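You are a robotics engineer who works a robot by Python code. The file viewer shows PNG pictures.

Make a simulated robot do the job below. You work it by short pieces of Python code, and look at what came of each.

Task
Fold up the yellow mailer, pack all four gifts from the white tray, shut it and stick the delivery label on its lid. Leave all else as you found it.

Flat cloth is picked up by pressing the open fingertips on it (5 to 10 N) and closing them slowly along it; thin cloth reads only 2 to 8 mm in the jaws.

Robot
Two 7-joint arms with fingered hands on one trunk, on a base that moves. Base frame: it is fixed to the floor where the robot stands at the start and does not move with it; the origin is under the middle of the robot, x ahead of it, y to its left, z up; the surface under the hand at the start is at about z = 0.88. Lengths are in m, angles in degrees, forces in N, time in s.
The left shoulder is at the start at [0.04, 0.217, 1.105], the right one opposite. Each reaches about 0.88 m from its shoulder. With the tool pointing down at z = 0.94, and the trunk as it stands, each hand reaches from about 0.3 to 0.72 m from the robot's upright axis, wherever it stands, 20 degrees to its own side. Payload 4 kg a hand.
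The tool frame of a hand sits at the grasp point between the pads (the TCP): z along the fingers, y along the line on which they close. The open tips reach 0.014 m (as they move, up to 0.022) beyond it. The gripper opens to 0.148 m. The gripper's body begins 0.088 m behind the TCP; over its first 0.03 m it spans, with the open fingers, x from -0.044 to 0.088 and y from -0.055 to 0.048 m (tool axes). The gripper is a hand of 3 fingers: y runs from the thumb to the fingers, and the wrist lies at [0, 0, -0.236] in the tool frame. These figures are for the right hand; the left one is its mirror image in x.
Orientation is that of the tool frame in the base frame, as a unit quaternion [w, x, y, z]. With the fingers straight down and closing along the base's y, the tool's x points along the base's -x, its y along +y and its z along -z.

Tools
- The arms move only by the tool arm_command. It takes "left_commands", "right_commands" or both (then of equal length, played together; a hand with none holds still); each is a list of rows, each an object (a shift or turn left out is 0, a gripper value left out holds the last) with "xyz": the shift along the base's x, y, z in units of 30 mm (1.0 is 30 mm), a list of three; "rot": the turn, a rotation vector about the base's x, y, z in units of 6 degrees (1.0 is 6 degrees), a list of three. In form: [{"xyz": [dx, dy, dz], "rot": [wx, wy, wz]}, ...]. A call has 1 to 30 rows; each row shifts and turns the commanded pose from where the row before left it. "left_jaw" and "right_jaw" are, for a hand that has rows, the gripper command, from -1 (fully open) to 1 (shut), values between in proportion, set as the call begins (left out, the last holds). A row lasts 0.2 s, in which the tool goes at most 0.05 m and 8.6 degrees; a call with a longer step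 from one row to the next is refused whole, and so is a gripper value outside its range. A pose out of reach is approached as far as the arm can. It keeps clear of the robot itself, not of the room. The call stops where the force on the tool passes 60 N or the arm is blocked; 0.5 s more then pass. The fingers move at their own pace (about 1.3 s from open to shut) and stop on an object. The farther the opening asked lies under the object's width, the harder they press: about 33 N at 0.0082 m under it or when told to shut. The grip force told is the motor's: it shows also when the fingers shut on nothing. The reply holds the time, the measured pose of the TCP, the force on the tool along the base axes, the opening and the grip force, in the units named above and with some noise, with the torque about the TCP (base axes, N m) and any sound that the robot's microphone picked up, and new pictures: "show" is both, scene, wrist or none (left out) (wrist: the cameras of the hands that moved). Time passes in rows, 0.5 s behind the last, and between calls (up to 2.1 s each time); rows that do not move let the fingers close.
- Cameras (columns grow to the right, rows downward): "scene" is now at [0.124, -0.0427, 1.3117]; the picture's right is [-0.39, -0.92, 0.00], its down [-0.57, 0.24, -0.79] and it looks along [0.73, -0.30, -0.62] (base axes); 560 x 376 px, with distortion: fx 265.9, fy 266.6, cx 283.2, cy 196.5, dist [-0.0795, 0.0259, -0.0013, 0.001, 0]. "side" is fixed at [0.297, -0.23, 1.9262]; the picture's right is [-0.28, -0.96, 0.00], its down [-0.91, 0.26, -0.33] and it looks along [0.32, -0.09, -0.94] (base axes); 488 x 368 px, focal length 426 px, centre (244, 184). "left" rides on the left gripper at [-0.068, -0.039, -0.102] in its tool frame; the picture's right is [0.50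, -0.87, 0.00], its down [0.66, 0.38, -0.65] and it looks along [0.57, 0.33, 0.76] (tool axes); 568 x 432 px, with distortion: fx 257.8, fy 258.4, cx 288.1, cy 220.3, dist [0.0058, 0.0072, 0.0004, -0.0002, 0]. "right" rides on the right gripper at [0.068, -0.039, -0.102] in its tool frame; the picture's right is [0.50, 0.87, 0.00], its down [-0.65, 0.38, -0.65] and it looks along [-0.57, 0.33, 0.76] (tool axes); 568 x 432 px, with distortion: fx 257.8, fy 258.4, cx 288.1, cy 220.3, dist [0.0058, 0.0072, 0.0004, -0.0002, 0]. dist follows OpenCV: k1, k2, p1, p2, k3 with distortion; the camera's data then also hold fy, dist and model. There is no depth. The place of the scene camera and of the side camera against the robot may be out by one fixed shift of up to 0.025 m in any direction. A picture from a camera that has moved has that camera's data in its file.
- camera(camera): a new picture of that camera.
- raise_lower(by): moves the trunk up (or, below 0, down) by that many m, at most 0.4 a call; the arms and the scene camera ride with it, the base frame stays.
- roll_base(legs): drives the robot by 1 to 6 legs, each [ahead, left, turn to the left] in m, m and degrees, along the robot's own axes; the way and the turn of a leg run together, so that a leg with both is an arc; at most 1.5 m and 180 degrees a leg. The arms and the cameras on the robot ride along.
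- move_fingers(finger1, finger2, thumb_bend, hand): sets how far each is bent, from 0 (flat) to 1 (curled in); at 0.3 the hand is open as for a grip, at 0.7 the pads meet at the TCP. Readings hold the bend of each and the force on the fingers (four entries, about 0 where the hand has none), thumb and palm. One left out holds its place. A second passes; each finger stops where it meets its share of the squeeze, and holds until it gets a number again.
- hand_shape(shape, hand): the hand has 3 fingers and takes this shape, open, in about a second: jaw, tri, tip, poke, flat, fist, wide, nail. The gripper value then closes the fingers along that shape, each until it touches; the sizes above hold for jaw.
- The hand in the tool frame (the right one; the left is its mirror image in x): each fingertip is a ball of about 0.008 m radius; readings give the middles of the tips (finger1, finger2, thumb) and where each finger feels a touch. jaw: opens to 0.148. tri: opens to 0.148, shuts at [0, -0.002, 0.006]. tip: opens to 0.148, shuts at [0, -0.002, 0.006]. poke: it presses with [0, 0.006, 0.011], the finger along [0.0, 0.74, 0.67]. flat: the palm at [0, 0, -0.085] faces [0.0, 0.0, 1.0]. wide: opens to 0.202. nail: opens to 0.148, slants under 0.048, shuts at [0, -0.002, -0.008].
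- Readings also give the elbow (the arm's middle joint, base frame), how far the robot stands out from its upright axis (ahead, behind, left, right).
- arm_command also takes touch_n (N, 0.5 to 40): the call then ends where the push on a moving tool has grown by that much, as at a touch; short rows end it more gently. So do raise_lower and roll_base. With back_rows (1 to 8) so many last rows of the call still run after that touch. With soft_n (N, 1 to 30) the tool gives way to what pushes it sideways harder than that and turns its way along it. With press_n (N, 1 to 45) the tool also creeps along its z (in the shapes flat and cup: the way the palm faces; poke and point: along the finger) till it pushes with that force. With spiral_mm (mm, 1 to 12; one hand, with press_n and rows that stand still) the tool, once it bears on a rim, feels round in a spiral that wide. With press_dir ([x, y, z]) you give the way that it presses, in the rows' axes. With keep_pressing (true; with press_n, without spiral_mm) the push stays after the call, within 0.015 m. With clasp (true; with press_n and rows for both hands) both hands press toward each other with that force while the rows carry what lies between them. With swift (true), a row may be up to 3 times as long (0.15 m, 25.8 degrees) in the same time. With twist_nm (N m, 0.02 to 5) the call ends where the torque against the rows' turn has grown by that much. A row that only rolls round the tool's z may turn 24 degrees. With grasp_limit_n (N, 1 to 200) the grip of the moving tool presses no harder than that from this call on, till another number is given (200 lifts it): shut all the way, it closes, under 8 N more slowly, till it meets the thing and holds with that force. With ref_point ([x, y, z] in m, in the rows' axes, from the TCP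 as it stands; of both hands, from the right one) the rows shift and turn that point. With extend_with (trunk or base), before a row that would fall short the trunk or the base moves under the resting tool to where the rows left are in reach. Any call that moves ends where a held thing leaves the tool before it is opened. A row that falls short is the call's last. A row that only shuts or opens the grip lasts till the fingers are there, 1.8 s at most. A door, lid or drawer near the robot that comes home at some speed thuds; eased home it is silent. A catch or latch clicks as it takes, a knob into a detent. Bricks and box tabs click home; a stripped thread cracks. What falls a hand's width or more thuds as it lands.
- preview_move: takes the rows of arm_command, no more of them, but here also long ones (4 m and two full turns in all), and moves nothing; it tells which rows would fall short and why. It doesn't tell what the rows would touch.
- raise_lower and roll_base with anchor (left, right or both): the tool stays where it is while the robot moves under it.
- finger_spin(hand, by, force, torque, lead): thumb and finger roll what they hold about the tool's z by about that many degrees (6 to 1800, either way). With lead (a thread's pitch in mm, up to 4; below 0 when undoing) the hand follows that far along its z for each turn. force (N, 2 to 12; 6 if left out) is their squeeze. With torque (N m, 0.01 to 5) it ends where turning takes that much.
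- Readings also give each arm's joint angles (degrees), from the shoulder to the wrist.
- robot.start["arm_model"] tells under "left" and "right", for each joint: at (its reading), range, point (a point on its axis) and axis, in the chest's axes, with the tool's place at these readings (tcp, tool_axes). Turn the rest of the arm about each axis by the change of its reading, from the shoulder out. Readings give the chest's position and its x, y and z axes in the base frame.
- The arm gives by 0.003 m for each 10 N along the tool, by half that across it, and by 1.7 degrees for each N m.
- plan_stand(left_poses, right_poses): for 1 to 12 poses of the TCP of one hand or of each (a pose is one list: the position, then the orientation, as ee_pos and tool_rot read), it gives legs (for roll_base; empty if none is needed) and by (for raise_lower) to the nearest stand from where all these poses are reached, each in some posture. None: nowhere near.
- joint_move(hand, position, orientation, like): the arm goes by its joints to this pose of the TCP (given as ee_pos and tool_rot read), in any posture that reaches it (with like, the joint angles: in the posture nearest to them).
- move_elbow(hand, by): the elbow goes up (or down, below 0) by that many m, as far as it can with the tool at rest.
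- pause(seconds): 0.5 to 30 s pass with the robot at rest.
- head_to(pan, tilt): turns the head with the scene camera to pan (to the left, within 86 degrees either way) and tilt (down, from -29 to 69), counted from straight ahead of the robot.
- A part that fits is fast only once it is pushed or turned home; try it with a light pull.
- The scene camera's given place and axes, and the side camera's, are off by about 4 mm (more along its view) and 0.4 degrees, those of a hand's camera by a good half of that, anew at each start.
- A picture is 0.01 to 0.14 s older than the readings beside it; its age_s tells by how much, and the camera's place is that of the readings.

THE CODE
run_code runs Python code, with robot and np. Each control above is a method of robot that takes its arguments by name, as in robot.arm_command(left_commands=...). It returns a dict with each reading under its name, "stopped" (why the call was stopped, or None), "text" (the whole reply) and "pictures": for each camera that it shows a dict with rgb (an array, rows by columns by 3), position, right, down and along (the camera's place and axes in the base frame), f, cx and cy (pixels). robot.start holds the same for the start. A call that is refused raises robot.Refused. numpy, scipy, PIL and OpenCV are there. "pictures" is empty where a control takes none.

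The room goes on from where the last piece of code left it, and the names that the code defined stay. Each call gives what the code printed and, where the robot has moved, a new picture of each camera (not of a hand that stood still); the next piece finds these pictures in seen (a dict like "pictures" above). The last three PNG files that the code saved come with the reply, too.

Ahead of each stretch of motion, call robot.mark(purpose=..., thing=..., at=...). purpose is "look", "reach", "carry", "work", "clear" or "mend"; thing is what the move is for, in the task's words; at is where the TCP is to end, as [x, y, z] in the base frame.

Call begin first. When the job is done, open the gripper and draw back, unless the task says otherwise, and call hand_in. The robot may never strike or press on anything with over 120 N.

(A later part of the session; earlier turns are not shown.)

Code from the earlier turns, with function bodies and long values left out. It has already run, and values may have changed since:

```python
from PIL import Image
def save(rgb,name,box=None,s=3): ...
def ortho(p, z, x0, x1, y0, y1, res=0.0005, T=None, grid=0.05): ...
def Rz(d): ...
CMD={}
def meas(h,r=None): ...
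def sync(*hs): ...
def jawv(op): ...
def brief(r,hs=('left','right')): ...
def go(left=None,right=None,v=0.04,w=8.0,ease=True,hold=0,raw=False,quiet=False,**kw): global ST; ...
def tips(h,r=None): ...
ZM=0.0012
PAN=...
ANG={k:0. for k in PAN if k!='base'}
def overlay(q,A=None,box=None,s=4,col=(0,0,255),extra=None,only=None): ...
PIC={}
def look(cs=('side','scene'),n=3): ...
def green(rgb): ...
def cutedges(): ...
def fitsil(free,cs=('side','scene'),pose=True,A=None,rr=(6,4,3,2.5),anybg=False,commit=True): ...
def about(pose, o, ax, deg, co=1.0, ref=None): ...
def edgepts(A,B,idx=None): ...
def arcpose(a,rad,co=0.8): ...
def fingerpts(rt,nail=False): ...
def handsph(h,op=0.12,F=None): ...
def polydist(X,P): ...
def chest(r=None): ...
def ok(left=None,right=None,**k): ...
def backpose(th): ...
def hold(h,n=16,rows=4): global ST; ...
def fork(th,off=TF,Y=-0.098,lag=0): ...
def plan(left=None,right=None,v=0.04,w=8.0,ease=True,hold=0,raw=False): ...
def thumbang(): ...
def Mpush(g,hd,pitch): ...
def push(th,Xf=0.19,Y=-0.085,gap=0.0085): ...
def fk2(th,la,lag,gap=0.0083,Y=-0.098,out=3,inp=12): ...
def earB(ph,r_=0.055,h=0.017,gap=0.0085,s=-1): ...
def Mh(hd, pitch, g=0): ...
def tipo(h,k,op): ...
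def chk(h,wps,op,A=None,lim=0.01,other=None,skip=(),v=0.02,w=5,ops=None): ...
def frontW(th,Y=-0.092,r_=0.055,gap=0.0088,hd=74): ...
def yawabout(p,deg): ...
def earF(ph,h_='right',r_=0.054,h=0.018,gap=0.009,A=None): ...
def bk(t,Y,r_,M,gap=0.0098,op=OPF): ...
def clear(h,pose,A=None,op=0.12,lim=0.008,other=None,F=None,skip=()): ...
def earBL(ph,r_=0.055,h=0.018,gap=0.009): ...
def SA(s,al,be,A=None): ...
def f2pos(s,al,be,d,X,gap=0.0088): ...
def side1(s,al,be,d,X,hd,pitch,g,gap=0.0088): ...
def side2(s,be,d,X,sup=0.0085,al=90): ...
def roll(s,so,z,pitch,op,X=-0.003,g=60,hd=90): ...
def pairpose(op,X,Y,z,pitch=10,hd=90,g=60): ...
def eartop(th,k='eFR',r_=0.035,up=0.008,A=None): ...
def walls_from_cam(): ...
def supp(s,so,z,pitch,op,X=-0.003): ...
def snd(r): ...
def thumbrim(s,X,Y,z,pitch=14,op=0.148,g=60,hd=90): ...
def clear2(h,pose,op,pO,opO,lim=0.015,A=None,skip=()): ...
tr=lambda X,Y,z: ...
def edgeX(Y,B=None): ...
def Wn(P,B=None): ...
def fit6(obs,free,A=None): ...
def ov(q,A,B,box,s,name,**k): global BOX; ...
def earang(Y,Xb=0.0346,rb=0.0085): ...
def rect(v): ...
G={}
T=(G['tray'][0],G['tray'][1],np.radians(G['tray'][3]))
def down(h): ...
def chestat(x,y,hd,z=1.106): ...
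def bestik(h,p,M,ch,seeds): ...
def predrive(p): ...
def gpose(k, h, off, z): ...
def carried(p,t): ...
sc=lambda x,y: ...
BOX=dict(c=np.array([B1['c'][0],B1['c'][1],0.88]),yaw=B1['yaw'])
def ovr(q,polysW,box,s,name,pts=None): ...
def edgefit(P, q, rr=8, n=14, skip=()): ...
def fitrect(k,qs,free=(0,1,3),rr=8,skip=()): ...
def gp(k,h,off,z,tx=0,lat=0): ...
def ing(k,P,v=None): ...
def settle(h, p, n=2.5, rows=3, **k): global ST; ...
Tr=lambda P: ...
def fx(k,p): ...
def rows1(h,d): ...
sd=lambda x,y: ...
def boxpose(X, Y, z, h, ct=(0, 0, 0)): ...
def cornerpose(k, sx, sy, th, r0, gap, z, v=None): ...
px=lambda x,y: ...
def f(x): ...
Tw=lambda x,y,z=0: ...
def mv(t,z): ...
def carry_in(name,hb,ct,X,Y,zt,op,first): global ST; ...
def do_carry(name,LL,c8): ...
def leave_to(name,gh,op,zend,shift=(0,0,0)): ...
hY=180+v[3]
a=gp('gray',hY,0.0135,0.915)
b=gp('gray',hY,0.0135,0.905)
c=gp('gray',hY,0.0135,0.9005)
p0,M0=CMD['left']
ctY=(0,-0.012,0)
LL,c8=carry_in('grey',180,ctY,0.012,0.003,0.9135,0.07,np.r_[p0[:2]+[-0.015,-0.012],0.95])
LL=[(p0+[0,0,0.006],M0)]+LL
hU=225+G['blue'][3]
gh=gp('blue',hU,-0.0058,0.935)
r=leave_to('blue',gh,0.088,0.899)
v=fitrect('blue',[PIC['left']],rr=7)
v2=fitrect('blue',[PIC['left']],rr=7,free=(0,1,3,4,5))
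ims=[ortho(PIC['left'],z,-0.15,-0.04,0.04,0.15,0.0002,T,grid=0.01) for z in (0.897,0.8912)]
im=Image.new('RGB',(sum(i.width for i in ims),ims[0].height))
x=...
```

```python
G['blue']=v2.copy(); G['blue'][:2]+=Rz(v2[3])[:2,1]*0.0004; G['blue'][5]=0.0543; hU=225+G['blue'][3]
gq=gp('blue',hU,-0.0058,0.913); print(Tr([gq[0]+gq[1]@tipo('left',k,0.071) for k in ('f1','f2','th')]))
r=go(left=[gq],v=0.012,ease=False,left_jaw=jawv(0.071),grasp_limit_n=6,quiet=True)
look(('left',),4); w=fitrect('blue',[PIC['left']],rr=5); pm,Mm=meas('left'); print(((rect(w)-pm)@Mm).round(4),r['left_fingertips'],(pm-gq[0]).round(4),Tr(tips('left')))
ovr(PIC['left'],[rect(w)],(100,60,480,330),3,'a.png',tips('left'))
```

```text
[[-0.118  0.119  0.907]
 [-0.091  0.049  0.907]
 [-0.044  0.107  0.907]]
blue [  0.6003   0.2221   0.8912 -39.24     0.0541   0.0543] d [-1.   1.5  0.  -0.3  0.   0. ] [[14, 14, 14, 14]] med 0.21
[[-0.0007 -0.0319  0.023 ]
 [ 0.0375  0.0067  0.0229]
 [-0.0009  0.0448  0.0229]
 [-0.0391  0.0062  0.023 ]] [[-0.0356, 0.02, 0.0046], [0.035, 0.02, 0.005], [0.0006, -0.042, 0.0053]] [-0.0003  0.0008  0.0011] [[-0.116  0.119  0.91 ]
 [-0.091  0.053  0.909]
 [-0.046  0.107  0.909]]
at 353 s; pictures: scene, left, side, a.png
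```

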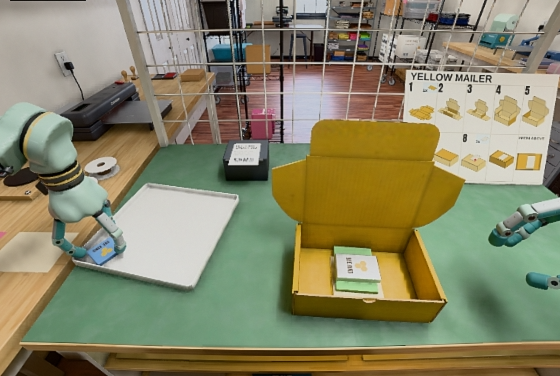

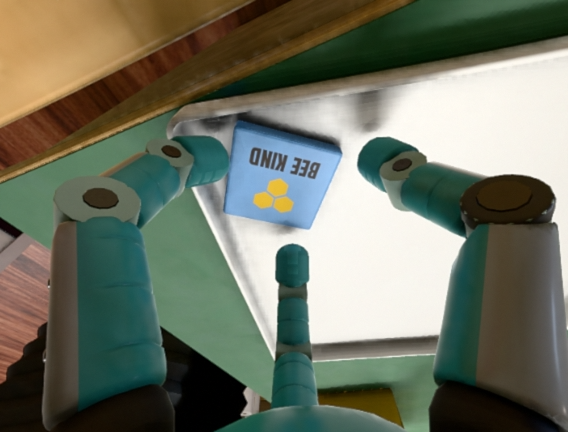

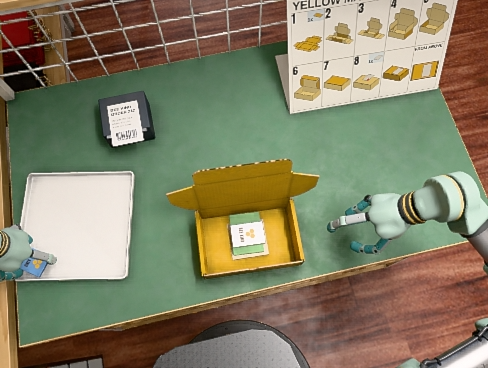

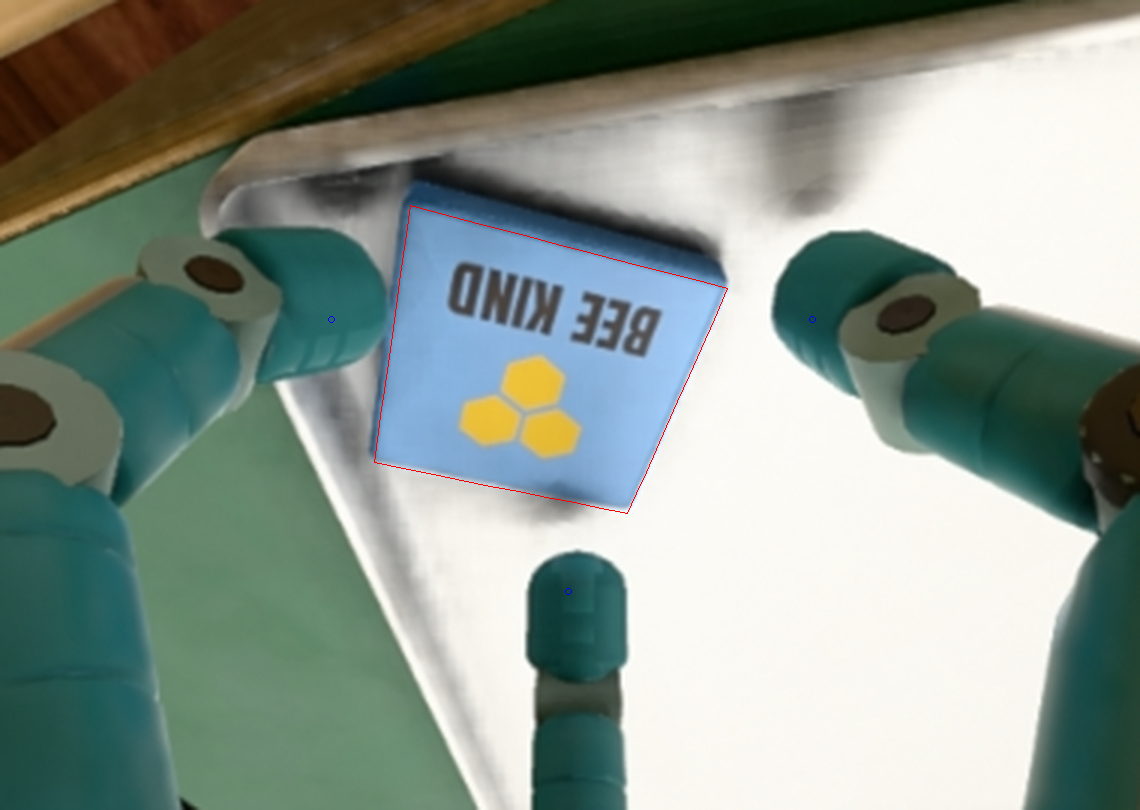

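```python
print(r['left_opening']); G['blue']=w
d=Mm@np.array([-0.0008,0.0005,0]); d[2]=-0.009
r=robot.arm_command(left_commands=rows1('left',d)+[{}]*3,press_n=3,press_dir=[0,0,-1],left_jaw=jawv(0.075)); ST=r; brief(r,('left',)); print(meas('left')[0],Tr(tips('left')),r['left_fingertips'])
if meas('left')[0][2]<0.9005:
    r=robot.arm_command(left_commands=[{}]*5,press_n=3,press_dir=[0,0,-1],left_jaw=1,grasp_limit_n=6); ST=r; brief(r,('left',))
    print(meas('left')[0],tips('left')[:,2],r['left_bend'],r['left_fingertips'])
sync('left'); look(('left',),1); ovr(PIC['left'],[rect(w)],(100,60,480,330),3,'a.png',tips('left'))
```

```text
0.0678
t 353.8 stopped: None
  left L [0.032  0.5176 0.0199] err [ -0.8   0.9 -13.1] 0.1deg F [1.0, 0.6, 0.0] ff [0.1, 0.0, 0.1, 0.1, 0.1, 0.0] op 0.0747 q [98, 60, -96, 94, -122, 110, 8]
  > left_mean force: [0.17, 0.04, -0.2]
  > right_mean force: [0.03, 0.02, 0.04]
  > left joints allow a turn about the tool's z of: [180.0, -190.0]
[0.6063 0.2221 0.8999] [[-0.121  0.121  0.894]
 [-0.093  0.048  0.894]
 [-0.043  0.108  0.894]] [[-0.039, 0.0228, 0.0062], [0.0391, 0.0228, 0.0057], [0.0002, -0.045, 0.0059]]
t 355.7 stopped: None
  left L [0.0326 0.5169 0.0187] err [ -0.4   0.1 -14.3] 0.1deg F [0.0, -0.7, 2.0] ff [5.7, 5.6, 0.1, 0.1, 5.1, 0.1] op 0.0629 q [98, 60, -96, 94, -122, 110, 8]
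  > left_mean force: [-0.1, -0.05, 3.12]
  > left_touch: [[-0.0304, 0.0155, 0.0076], [0.0307, 0.0164, 0.0076], [0.0012, -0.0329, 0.0062]]
  > right_mean force: [0.3, -0.06, 0.1]
  > left joints allow a turn about the tool's z of: [180.0, -190.0]
[0.6067 0.2213 0.8987] [0.8937 0.8943 0.894 ] [0.54, 0.53, 0.53] [[-0.0332, 0.0206, 0.005], [0.0338, 0.0199, 0.0044], [-0.0001, -0.0376, 0.0047]]
at 356 s; pictures: scene, left, side, a.png
```

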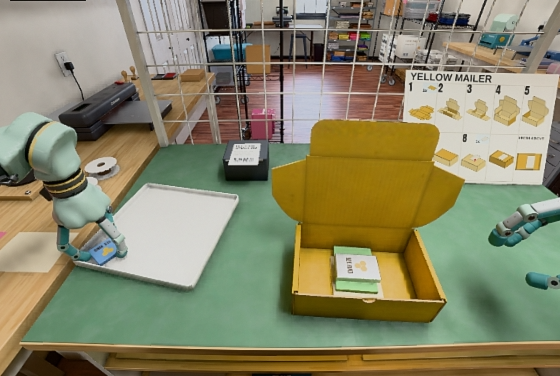

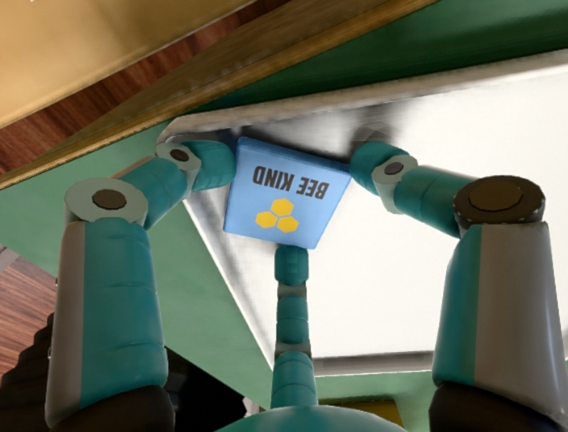

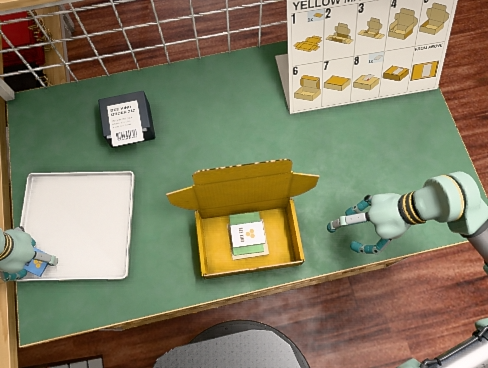

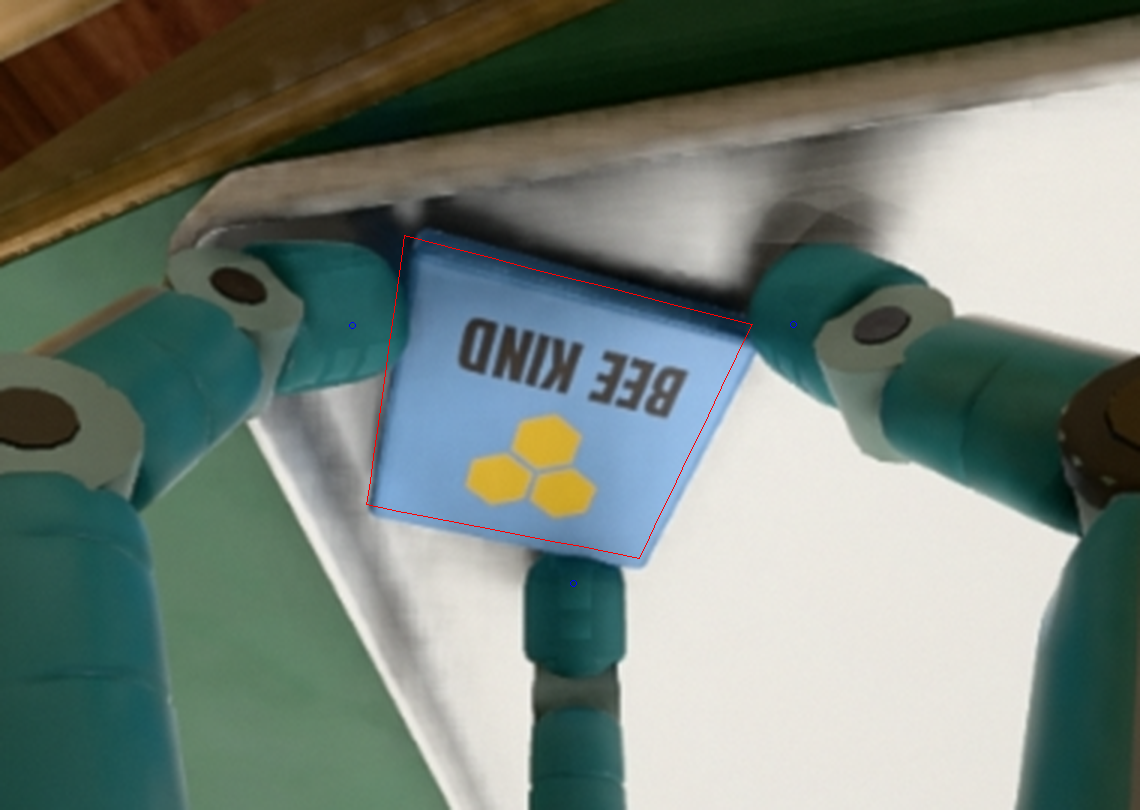

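```python
p0,M0=CMD['left']; ctU=(0.001,0.0065,0)
c=CMD['left']; CMD['left']=(p0+[0,0,0.016],M0)
LL,c8=carry_in('blue',225,ctU,0.012,0.003,0.9262,0.063,np.r_[p0[:2]+[-0.008,-0.02],0.95]); CMD['left']=c
LL=[(p0+[0,0,0.007],M0),(p0+[0,0,0.016],M0)]+LL
r=do_carry('blue',LL,c8)
look(('left',),1); overlay(PIC['left'],None,None,2,only=['base','front','back','innL','innR']).save('a.png')
```

```text
left 29 steps; near: {}
preview 21 rows: every row is in reach
left fingertips at the last pose, as now bent (base frame): [[0.486, -0.266, 0.909], [0.527, -0.319, 0.909], [0.552, -0.257, 0.909]]
t 361.5 stopped: None
  left L [0.0168 0.0092 0.0481] err [ 1.   0.8 -3.1] 0.3deg F [0.1, 0.0, -0.3] ff [4.1, 4.7, 0.1, 0.1, 5.6, 0.0] op 0.0621 q [93, -4, -83, 85, -128, 120, 89]
  > left_touch: [[-0.0292, 0.0143, 0.006], [0.0298, 0.0155, 0.0068], [0.0014, -0.0323, 0.0059]]
  > left joints allow a turn about the tool's z of: [270.0, -100.0]
t 362.6 stopped: stopped in row 2 (left hand): the force on the tool changed by as much as was asked; the commanded pose now lies on the row's line, as far along as the tool got
  left L [0.0154 0.0082 0.0465] err [-0.5 -0.   3.3] 0.2deg F [-1.1, 0.1, 0.9] ff [4.6, 5.2, 0.1, 0.0, 5.8, 0.0] op 0.0628 q [93, -4, -83, 85, -128, 119, 89]
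  right L [-0.0297 -0.2097  0.1378] err [ 0.9 -0.8 -1.4] 0.2deg F [-0.1, -0.3, -0.3] ff [0.1, 0.0, 0.0, 0.0, 0.0, 0.1] op 0.0633 q [84, 82, -62, 113, -89, 104, 42]
  > left_touch: [[-0.0285, 0.0145, 0.006], [0.0297, 0.0142, 0.0063], [0.0017, -0.0342, 0.0055]]
  > left joints allow a turn about the tool's z of: [270.0, -100.0]
  > stopped in row 2 (left hand): the force on the tool changed by as much as was asked; the commanded pose now lies on the row's line, as far along as the tool got
stopped in row 2 (left hand): the force on the tool changed by as much as was asked; the commanded pose now lies on the row's line, as far along as the tool got [ 0.5216 -0.2805  0.9265] [[-0.0199  0.0185  0.0404]
 [ 0.0258 -0.0292  0.0415]
 [ 0.0427  0.0354  0.0404]]
at 363 s; pictures: scene, left, side, a.png
```

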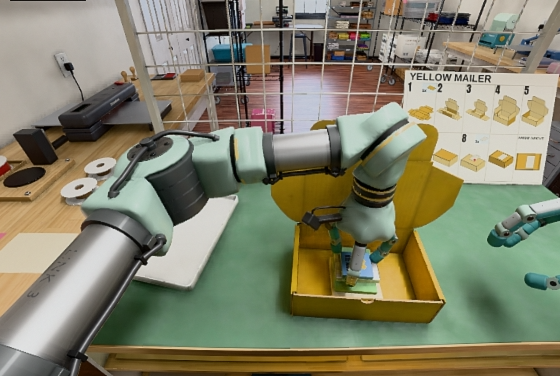

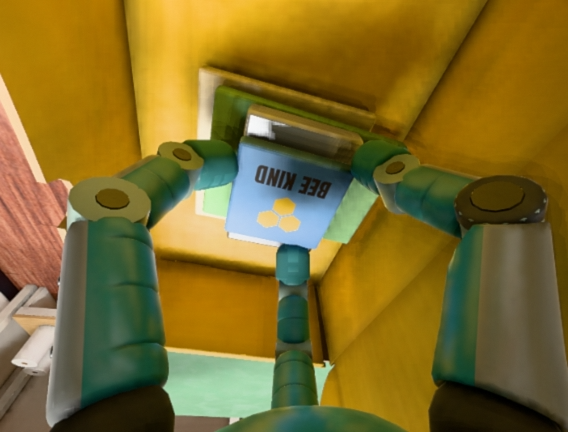

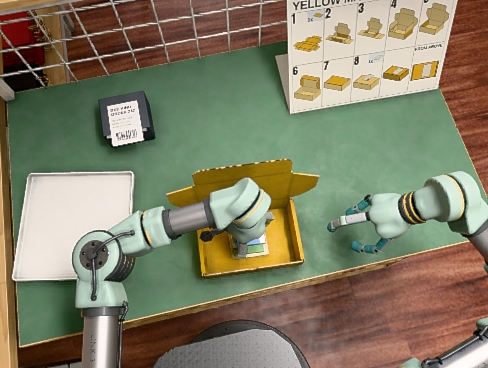

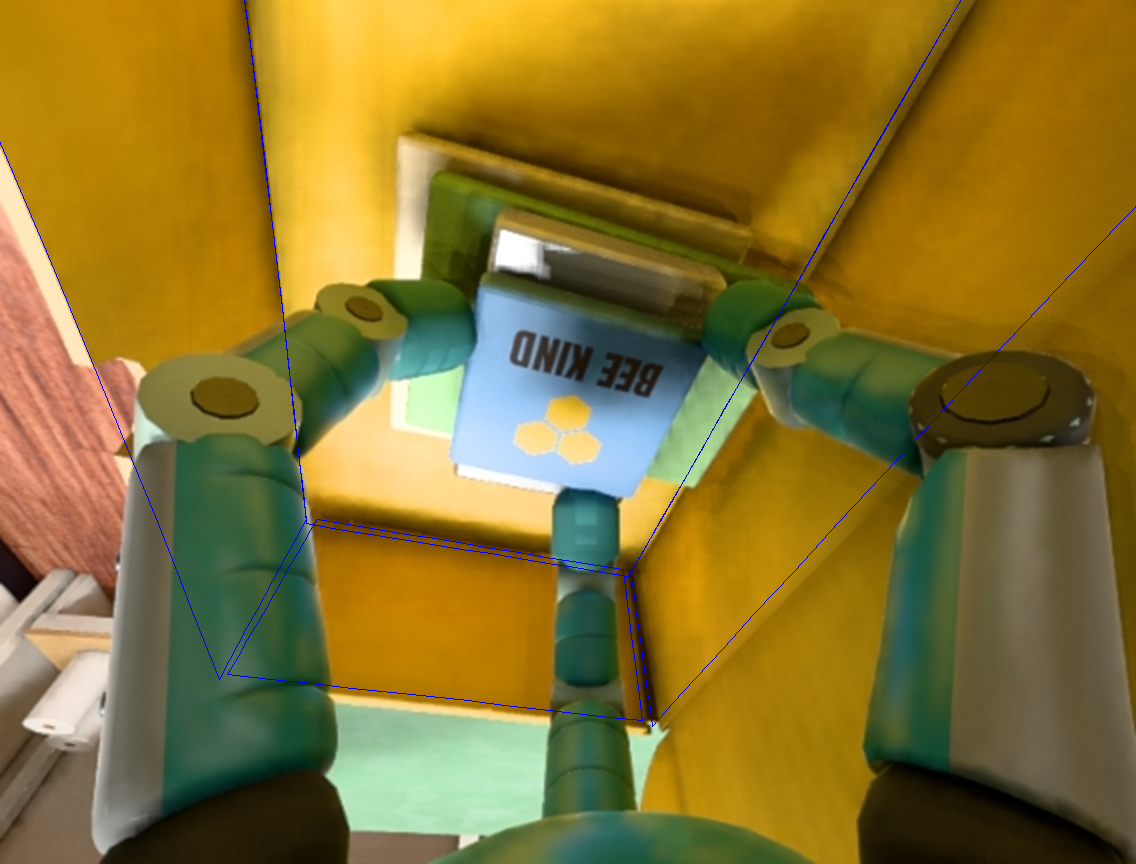

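```python
import inspect
look(['scene','side','left','right'],1)
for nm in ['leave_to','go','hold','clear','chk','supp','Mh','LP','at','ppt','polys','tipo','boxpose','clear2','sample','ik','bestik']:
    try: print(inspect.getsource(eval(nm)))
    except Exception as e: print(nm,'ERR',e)
print(ANG,BOX)
save(PIC['side']['rgb'],'a.png',(150,140,370,290),5)
save(PIC['scene']['rgb'],'b.png',(200,80,500,360),3.5)
```

```text
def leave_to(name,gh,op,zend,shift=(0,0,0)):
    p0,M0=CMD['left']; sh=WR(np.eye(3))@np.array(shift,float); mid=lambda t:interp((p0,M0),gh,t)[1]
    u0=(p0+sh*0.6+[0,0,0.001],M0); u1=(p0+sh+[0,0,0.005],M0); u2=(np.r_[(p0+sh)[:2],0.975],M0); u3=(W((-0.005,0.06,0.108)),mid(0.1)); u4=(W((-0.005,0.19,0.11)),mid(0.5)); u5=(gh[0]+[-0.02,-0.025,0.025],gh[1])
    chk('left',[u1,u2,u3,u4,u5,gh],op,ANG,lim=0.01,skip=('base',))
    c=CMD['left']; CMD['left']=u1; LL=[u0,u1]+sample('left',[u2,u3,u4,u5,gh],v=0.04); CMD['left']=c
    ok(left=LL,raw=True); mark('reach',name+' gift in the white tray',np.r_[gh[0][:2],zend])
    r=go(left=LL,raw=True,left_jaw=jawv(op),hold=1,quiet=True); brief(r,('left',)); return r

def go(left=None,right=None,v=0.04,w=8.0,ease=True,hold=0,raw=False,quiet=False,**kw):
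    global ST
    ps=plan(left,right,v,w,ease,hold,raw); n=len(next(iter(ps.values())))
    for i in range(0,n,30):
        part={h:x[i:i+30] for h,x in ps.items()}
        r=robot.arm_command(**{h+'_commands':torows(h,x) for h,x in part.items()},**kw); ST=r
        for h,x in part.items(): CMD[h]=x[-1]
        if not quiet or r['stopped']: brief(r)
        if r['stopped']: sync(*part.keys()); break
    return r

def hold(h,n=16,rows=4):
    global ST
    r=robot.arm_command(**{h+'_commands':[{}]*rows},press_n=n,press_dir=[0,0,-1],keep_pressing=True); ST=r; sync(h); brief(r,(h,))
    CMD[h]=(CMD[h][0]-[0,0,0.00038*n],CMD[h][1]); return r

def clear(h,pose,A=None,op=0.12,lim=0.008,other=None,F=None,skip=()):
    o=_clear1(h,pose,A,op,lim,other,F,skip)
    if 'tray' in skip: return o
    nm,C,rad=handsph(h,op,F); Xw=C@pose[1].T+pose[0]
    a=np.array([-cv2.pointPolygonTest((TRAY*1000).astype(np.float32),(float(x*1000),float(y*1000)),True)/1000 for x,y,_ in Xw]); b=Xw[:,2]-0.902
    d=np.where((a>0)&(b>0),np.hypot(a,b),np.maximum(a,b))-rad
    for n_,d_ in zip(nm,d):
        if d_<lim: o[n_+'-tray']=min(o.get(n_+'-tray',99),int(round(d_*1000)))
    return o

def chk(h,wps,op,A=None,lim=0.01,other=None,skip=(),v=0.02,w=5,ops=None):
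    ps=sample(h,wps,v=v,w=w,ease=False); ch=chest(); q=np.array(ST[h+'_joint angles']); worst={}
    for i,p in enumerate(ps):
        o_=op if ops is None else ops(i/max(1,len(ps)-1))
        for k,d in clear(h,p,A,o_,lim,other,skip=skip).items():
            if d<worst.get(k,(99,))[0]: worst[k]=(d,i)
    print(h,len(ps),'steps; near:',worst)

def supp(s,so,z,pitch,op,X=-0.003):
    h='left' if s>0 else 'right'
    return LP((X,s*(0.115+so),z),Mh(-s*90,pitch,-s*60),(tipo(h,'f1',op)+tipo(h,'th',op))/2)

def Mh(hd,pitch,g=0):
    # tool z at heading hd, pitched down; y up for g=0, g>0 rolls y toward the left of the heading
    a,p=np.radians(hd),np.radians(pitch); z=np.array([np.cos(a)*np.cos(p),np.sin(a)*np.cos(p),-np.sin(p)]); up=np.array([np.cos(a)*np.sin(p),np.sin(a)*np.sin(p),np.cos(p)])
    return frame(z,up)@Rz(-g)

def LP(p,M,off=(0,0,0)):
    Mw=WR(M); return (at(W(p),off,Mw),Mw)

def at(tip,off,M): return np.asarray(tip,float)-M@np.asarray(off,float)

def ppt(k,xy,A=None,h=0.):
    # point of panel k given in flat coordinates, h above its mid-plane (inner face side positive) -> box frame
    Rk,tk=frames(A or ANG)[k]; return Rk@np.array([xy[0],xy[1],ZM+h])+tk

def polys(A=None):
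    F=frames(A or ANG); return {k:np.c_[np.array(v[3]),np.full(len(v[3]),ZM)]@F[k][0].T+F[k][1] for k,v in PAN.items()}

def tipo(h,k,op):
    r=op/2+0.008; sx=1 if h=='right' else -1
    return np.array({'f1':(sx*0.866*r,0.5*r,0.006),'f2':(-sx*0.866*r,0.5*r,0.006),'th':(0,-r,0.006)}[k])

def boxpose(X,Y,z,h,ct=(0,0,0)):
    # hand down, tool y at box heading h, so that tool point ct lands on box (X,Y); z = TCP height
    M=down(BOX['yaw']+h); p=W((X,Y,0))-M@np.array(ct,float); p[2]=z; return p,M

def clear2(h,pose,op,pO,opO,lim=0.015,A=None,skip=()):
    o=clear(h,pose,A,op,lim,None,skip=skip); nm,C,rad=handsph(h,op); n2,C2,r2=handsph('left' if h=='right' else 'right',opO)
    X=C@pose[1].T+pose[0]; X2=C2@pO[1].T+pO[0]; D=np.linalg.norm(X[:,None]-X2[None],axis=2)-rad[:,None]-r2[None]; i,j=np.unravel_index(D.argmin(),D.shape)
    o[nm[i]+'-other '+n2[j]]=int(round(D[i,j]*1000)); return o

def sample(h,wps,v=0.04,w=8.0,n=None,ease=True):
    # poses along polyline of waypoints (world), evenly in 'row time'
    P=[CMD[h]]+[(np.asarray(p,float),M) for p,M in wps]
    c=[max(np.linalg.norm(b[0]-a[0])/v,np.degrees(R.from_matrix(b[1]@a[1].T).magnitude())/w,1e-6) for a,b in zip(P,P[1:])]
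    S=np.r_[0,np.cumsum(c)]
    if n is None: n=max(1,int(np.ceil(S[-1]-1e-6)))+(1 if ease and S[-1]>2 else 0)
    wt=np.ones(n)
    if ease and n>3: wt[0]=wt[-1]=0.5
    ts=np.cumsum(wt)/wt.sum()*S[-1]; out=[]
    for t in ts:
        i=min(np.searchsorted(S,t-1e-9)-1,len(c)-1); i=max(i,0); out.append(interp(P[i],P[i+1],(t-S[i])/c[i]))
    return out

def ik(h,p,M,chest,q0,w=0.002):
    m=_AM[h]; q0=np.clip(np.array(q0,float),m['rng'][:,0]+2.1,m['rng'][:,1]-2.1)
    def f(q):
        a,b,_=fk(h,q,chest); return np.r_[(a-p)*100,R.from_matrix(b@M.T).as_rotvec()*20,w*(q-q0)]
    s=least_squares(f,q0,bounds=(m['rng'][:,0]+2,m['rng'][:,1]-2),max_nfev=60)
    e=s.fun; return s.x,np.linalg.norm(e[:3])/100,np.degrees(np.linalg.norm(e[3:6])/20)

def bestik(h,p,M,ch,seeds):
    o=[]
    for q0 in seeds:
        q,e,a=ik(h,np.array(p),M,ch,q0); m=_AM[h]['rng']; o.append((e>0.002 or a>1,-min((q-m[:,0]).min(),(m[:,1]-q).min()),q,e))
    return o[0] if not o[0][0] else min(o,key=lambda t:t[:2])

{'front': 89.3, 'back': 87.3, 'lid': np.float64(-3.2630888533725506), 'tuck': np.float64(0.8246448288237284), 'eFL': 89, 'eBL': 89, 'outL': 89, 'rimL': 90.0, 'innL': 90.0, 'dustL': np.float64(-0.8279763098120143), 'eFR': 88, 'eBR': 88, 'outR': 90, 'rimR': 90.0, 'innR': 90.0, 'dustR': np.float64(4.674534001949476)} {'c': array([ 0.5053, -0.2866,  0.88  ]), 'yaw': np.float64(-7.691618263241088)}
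at 363 s; pictures: a.png, b.png
```

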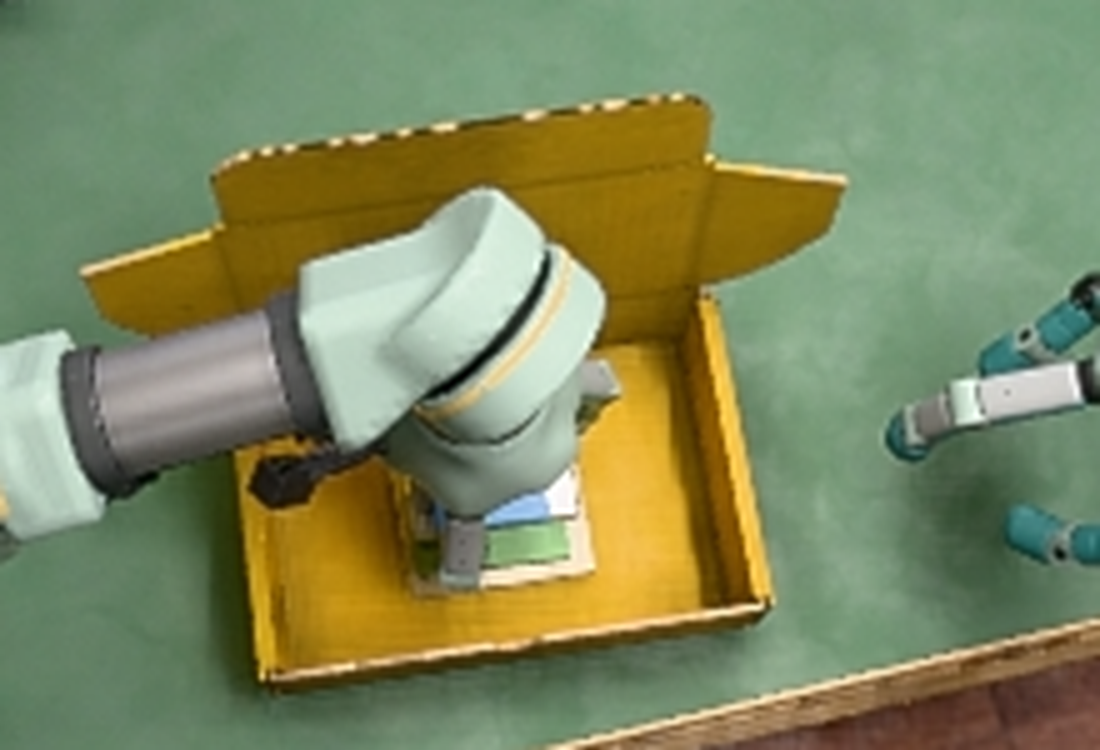

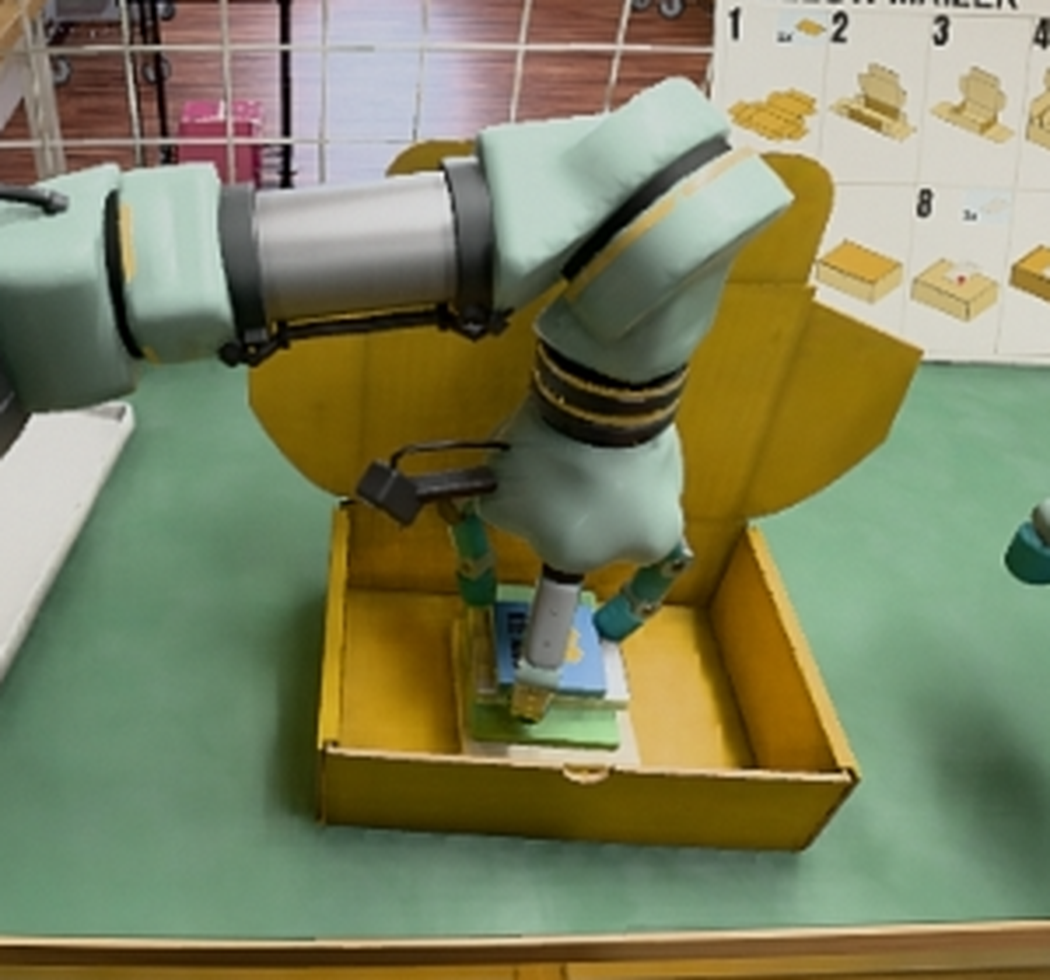

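```python
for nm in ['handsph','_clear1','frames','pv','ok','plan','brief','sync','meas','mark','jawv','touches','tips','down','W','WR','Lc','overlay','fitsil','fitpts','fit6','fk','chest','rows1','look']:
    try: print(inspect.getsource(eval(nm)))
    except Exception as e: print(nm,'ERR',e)
for k in ['base','back','lid','tuck','dustL','dustR','front']: print(k,PAN[k])
print(ZM)
```

```text
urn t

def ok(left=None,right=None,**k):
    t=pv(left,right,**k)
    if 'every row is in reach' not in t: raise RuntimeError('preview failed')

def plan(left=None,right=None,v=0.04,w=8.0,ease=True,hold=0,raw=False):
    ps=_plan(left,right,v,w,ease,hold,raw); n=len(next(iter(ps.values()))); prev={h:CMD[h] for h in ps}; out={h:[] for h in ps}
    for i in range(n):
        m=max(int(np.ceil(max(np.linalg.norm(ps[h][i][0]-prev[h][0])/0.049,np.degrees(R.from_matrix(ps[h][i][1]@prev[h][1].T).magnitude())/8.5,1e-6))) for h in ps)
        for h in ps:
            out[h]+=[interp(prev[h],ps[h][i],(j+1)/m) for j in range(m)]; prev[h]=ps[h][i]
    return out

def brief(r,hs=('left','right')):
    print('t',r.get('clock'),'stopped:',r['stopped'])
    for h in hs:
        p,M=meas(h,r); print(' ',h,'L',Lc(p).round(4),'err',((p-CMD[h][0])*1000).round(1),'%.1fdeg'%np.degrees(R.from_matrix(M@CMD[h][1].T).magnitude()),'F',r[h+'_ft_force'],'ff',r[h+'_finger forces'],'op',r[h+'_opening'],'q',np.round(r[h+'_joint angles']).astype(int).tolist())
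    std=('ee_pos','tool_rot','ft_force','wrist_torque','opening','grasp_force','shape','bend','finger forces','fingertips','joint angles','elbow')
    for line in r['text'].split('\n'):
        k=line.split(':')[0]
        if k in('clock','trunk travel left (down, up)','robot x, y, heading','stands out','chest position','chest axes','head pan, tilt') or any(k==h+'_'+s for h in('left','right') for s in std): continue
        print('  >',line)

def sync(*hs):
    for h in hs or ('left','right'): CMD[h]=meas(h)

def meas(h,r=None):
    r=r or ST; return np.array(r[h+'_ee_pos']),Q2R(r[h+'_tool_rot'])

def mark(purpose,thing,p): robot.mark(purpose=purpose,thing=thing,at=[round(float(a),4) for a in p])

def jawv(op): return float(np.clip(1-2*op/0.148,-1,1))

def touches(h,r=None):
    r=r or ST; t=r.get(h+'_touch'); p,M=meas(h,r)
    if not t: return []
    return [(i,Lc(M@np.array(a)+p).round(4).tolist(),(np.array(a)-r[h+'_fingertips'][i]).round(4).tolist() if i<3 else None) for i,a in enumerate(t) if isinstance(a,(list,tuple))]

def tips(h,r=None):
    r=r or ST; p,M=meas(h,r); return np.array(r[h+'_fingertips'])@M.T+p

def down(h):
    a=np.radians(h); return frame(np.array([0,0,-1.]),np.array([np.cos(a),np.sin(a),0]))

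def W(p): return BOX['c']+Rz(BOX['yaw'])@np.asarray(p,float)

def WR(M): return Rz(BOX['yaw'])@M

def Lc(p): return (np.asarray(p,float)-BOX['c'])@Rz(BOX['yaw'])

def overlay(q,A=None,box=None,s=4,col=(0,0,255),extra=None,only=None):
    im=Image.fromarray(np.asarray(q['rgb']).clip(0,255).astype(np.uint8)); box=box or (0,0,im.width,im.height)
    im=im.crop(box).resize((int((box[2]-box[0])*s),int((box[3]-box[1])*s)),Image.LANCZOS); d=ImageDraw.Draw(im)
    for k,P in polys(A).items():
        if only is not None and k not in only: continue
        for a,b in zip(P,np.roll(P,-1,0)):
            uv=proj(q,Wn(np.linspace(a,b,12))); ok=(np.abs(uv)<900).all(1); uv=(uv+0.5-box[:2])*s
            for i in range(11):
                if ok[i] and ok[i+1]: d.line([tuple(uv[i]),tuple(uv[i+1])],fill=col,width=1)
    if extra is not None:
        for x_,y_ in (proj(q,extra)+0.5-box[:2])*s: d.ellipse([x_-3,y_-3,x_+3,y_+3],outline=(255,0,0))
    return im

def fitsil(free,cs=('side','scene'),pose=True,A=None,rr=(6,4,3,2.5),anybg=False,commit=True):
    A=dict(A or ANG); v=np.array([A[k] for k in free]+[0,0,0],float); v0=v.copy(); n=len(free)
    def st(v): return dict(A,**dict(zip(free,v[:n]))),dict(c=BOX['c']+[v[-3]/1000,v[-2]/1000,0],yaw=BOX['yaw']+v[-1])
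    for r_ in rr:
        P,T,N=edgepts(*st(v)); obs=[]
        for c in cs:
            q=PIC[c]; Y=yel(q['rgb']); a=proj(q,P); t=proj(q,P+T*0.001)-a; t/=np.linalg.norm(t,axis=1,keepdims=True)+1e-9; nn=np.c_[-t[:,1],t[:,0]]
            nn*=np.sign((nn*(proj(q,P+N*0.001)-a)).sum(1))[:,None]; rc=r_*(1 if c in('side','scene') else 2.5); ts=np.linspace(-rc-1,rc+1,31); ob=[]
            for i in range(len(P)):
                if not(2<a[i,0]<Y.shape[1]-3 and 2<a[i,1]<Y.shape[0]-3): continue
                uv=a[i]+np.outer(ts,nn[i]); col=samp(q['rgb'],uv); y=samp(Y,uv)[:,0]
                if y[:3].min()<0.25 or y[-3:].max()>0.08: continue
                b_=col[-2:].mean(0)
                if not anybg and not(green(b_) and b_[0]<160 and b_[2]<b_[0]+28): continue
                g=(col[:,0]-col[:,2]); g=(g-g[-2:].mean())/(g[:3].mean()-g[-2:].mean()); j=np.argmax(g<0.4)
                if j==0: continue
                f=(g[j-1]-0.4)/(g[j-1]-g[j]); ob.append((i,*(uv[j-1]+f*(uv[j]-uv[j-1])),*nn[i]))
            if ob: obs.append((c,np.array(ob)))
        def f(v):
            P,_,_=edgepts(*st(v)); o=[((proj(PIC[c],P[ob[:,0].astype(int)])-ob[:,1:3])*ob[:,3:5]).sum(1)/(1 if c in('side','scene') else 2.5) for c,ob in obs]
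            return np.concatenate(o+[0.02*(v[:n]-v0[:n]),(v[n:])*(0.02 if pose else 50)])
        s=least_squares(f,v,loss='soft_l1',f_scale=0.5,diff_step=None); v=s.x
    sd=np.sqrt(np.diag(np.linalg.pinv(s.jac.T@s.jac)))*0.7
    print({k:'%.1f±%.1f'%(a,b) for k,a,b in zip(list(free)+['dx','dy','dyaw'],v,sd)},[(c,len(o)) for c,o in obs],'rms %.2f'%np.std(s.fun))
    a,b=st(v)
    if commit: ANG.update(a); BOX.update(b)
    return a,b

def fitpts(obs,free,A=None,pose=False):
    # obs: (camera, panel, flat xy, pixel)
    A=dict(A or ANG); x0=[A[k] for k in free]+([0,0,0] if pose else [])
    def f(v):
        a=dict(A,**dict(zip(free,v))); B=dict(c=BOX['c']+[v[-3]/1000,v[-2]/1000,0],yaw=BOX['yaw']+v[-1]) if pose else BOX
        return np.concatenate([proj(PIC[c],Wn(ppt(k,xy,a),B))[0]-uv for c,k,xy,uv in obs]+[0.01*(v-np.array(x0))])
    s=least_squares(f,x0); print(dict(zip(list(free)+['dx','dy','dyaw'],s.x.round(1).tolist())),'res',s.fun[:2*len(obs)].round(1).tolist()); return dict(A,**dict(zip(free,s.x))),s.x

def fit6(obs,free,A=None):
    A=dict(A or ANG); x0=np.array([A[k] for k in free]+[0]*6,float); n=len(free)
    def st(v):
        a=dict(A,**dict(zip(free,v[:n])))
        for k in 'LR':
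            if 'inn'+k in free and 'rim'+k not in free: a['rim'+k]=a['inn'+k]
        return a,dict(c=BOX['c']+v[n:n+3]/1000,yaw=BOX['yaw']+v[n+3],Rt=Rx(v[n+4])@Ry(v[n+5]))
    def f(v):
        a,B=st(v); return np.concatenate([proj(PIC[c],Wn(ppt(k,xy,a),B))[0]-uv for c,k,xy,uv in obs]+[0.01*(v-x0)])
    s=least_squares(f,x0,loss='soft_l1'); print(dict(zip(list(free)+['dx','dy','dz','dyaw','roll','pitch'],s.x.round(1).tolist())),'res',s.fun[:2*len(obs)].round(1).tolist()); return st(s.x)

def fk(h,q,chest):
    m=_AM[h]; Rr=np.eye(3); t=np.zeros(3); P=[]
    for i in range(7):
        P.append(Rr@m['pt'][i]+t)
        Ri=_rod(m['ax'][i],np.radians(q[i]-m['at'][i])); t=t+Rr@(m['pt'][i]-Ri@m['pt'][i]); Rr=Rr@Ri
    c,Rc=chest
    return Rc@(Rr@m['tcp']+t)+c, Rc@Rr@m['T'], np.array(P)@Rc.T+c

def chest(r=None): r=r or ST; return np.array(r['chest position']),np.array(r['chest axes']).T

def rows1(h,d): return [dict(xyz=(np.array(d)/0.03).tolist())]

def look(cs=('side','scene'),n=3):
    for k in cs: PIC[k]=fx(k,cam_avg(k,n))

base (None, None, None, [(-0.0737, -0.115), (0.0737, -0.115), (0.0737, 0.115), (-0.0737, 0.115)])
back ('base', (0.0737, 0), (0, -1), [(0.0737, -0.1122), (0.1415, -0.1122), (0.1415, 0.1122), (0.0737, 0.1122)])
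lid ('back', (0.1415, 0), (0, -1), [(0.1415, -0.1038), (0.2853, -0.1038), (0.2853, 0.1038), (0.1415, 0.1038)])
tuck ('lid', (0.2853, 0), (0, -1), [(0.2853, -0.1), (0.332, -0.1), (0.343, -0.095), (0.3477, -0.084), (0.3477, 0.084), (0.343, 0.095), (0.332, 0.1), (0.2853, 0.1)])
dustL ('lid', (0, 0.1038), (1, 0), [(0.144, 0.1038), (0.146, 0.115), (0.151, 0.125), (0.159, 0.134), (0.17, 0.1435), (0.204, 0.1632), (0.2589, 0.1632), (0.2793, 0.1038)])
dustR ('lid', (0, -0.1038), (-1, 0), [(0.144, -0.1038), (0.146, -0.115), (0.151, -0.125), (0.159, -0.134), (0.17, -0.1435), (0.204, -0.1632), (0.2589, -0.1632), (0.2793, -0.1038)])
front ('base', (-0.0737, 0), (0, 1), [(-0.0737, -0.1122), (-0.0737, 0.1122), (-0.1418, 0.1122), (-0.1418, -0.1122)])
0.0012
at 363 s; pictures: none, as the robot has not moved
```

```python
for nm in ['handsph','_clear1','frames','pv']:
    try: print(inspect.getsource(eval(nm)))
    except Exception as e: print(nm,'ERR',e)
print(ST['text'])
```

```text
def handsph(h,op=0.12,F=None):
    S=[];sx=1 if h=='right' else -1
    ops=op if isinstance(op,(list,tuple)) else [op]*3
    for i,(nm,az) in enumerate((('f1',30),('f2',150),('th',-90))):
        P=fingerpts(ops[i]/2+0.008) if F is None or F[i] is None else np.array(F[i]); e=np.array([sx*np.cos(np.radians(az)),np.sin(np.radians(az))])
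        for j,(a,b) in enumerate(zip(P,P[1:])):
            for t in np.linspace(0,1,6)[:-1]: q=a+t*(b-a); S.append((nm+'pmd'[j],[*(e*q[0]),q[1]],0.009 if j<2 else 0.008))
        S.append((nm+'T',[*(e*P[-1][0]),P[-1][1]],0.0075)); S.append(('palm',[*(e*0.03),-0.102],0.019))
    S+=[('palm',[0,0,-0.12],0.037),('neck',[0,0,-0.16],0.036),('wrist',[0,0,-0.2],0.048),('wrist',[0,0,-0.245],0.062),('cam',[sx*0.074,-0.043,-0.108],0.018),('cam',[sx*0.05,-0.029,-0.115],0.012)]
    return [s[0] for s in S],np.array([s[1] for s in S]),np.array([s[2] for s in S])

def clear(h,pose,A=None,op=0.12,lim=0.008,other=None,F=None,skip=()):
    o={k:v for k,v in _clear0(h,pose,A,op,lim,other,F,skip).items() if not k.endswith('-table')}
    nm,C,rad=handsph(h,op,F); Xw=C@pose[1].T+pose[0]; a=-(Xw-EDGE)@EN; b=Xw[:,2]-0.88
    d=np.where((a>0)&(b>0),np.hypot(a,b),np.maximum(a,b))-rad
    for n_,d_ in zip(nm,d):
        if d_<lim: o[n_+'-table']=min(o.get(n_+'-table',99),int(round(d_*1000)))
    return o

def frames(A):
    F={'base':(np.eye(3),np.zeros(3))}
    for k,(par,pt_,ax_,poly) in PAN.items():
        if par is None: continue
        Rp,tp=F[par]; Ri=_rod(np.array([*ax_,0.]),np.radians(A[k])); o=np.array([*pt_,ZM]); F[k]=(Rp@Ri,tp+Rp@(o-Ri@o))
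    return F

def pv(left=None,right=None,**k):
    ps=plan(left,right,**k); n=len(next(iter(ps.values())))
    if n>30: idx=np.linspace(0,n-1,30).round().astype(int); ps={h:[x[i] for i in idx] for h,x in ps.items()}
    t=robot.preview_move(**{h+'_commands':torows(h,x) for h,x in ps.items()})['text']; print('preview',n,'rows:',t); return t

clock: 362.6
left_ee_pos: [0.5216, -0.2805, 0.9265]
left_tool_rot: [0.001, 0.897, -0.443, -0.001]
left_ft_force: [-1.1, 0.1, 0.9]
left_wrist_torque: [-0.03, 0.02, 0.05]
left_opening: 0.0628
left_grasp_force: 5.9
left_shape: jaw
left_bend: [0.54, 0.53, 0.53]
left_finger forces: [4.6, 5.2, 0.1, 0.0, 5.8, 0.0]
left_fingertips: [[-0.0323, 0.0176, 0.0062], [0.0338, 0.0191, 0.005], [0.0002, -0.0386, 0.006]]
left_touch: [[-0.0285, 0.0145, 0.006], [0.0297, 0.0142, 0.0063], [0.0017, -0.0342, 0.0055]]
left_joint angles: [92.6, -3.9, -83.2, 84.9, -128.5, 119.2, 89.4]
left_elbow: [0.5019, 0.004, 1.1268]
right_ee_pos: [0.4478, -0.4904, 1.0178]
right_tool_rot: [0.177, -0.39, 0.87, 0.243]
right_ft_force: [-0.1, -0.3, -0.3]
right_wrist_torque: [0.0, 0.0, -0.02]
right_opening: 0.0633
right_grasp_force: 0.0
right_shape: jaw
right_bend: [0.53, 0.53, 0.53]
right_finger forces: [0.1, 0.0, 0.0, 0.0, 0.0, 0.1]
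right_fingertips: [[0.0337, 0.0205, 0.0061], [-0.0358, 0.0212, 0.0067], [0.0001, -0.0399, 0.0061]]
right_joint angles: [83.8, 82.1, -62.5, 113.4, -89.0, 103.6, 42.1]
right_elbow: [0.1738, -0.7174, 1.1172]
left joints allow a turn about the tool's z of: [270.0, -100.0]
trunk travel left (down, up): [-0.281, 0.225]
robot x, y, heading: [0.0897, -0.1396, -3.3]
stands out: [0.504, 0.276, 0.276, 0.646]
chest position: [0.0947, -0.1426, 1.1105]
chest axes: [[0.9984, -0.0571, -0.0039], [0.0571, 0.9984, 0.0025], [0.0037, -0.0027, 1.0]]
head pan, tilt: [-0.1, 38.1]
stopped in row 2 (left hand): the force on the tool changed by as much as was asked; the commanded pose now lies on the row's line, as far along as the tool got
at 363 s; pictures: none, as the robot has not moved
```

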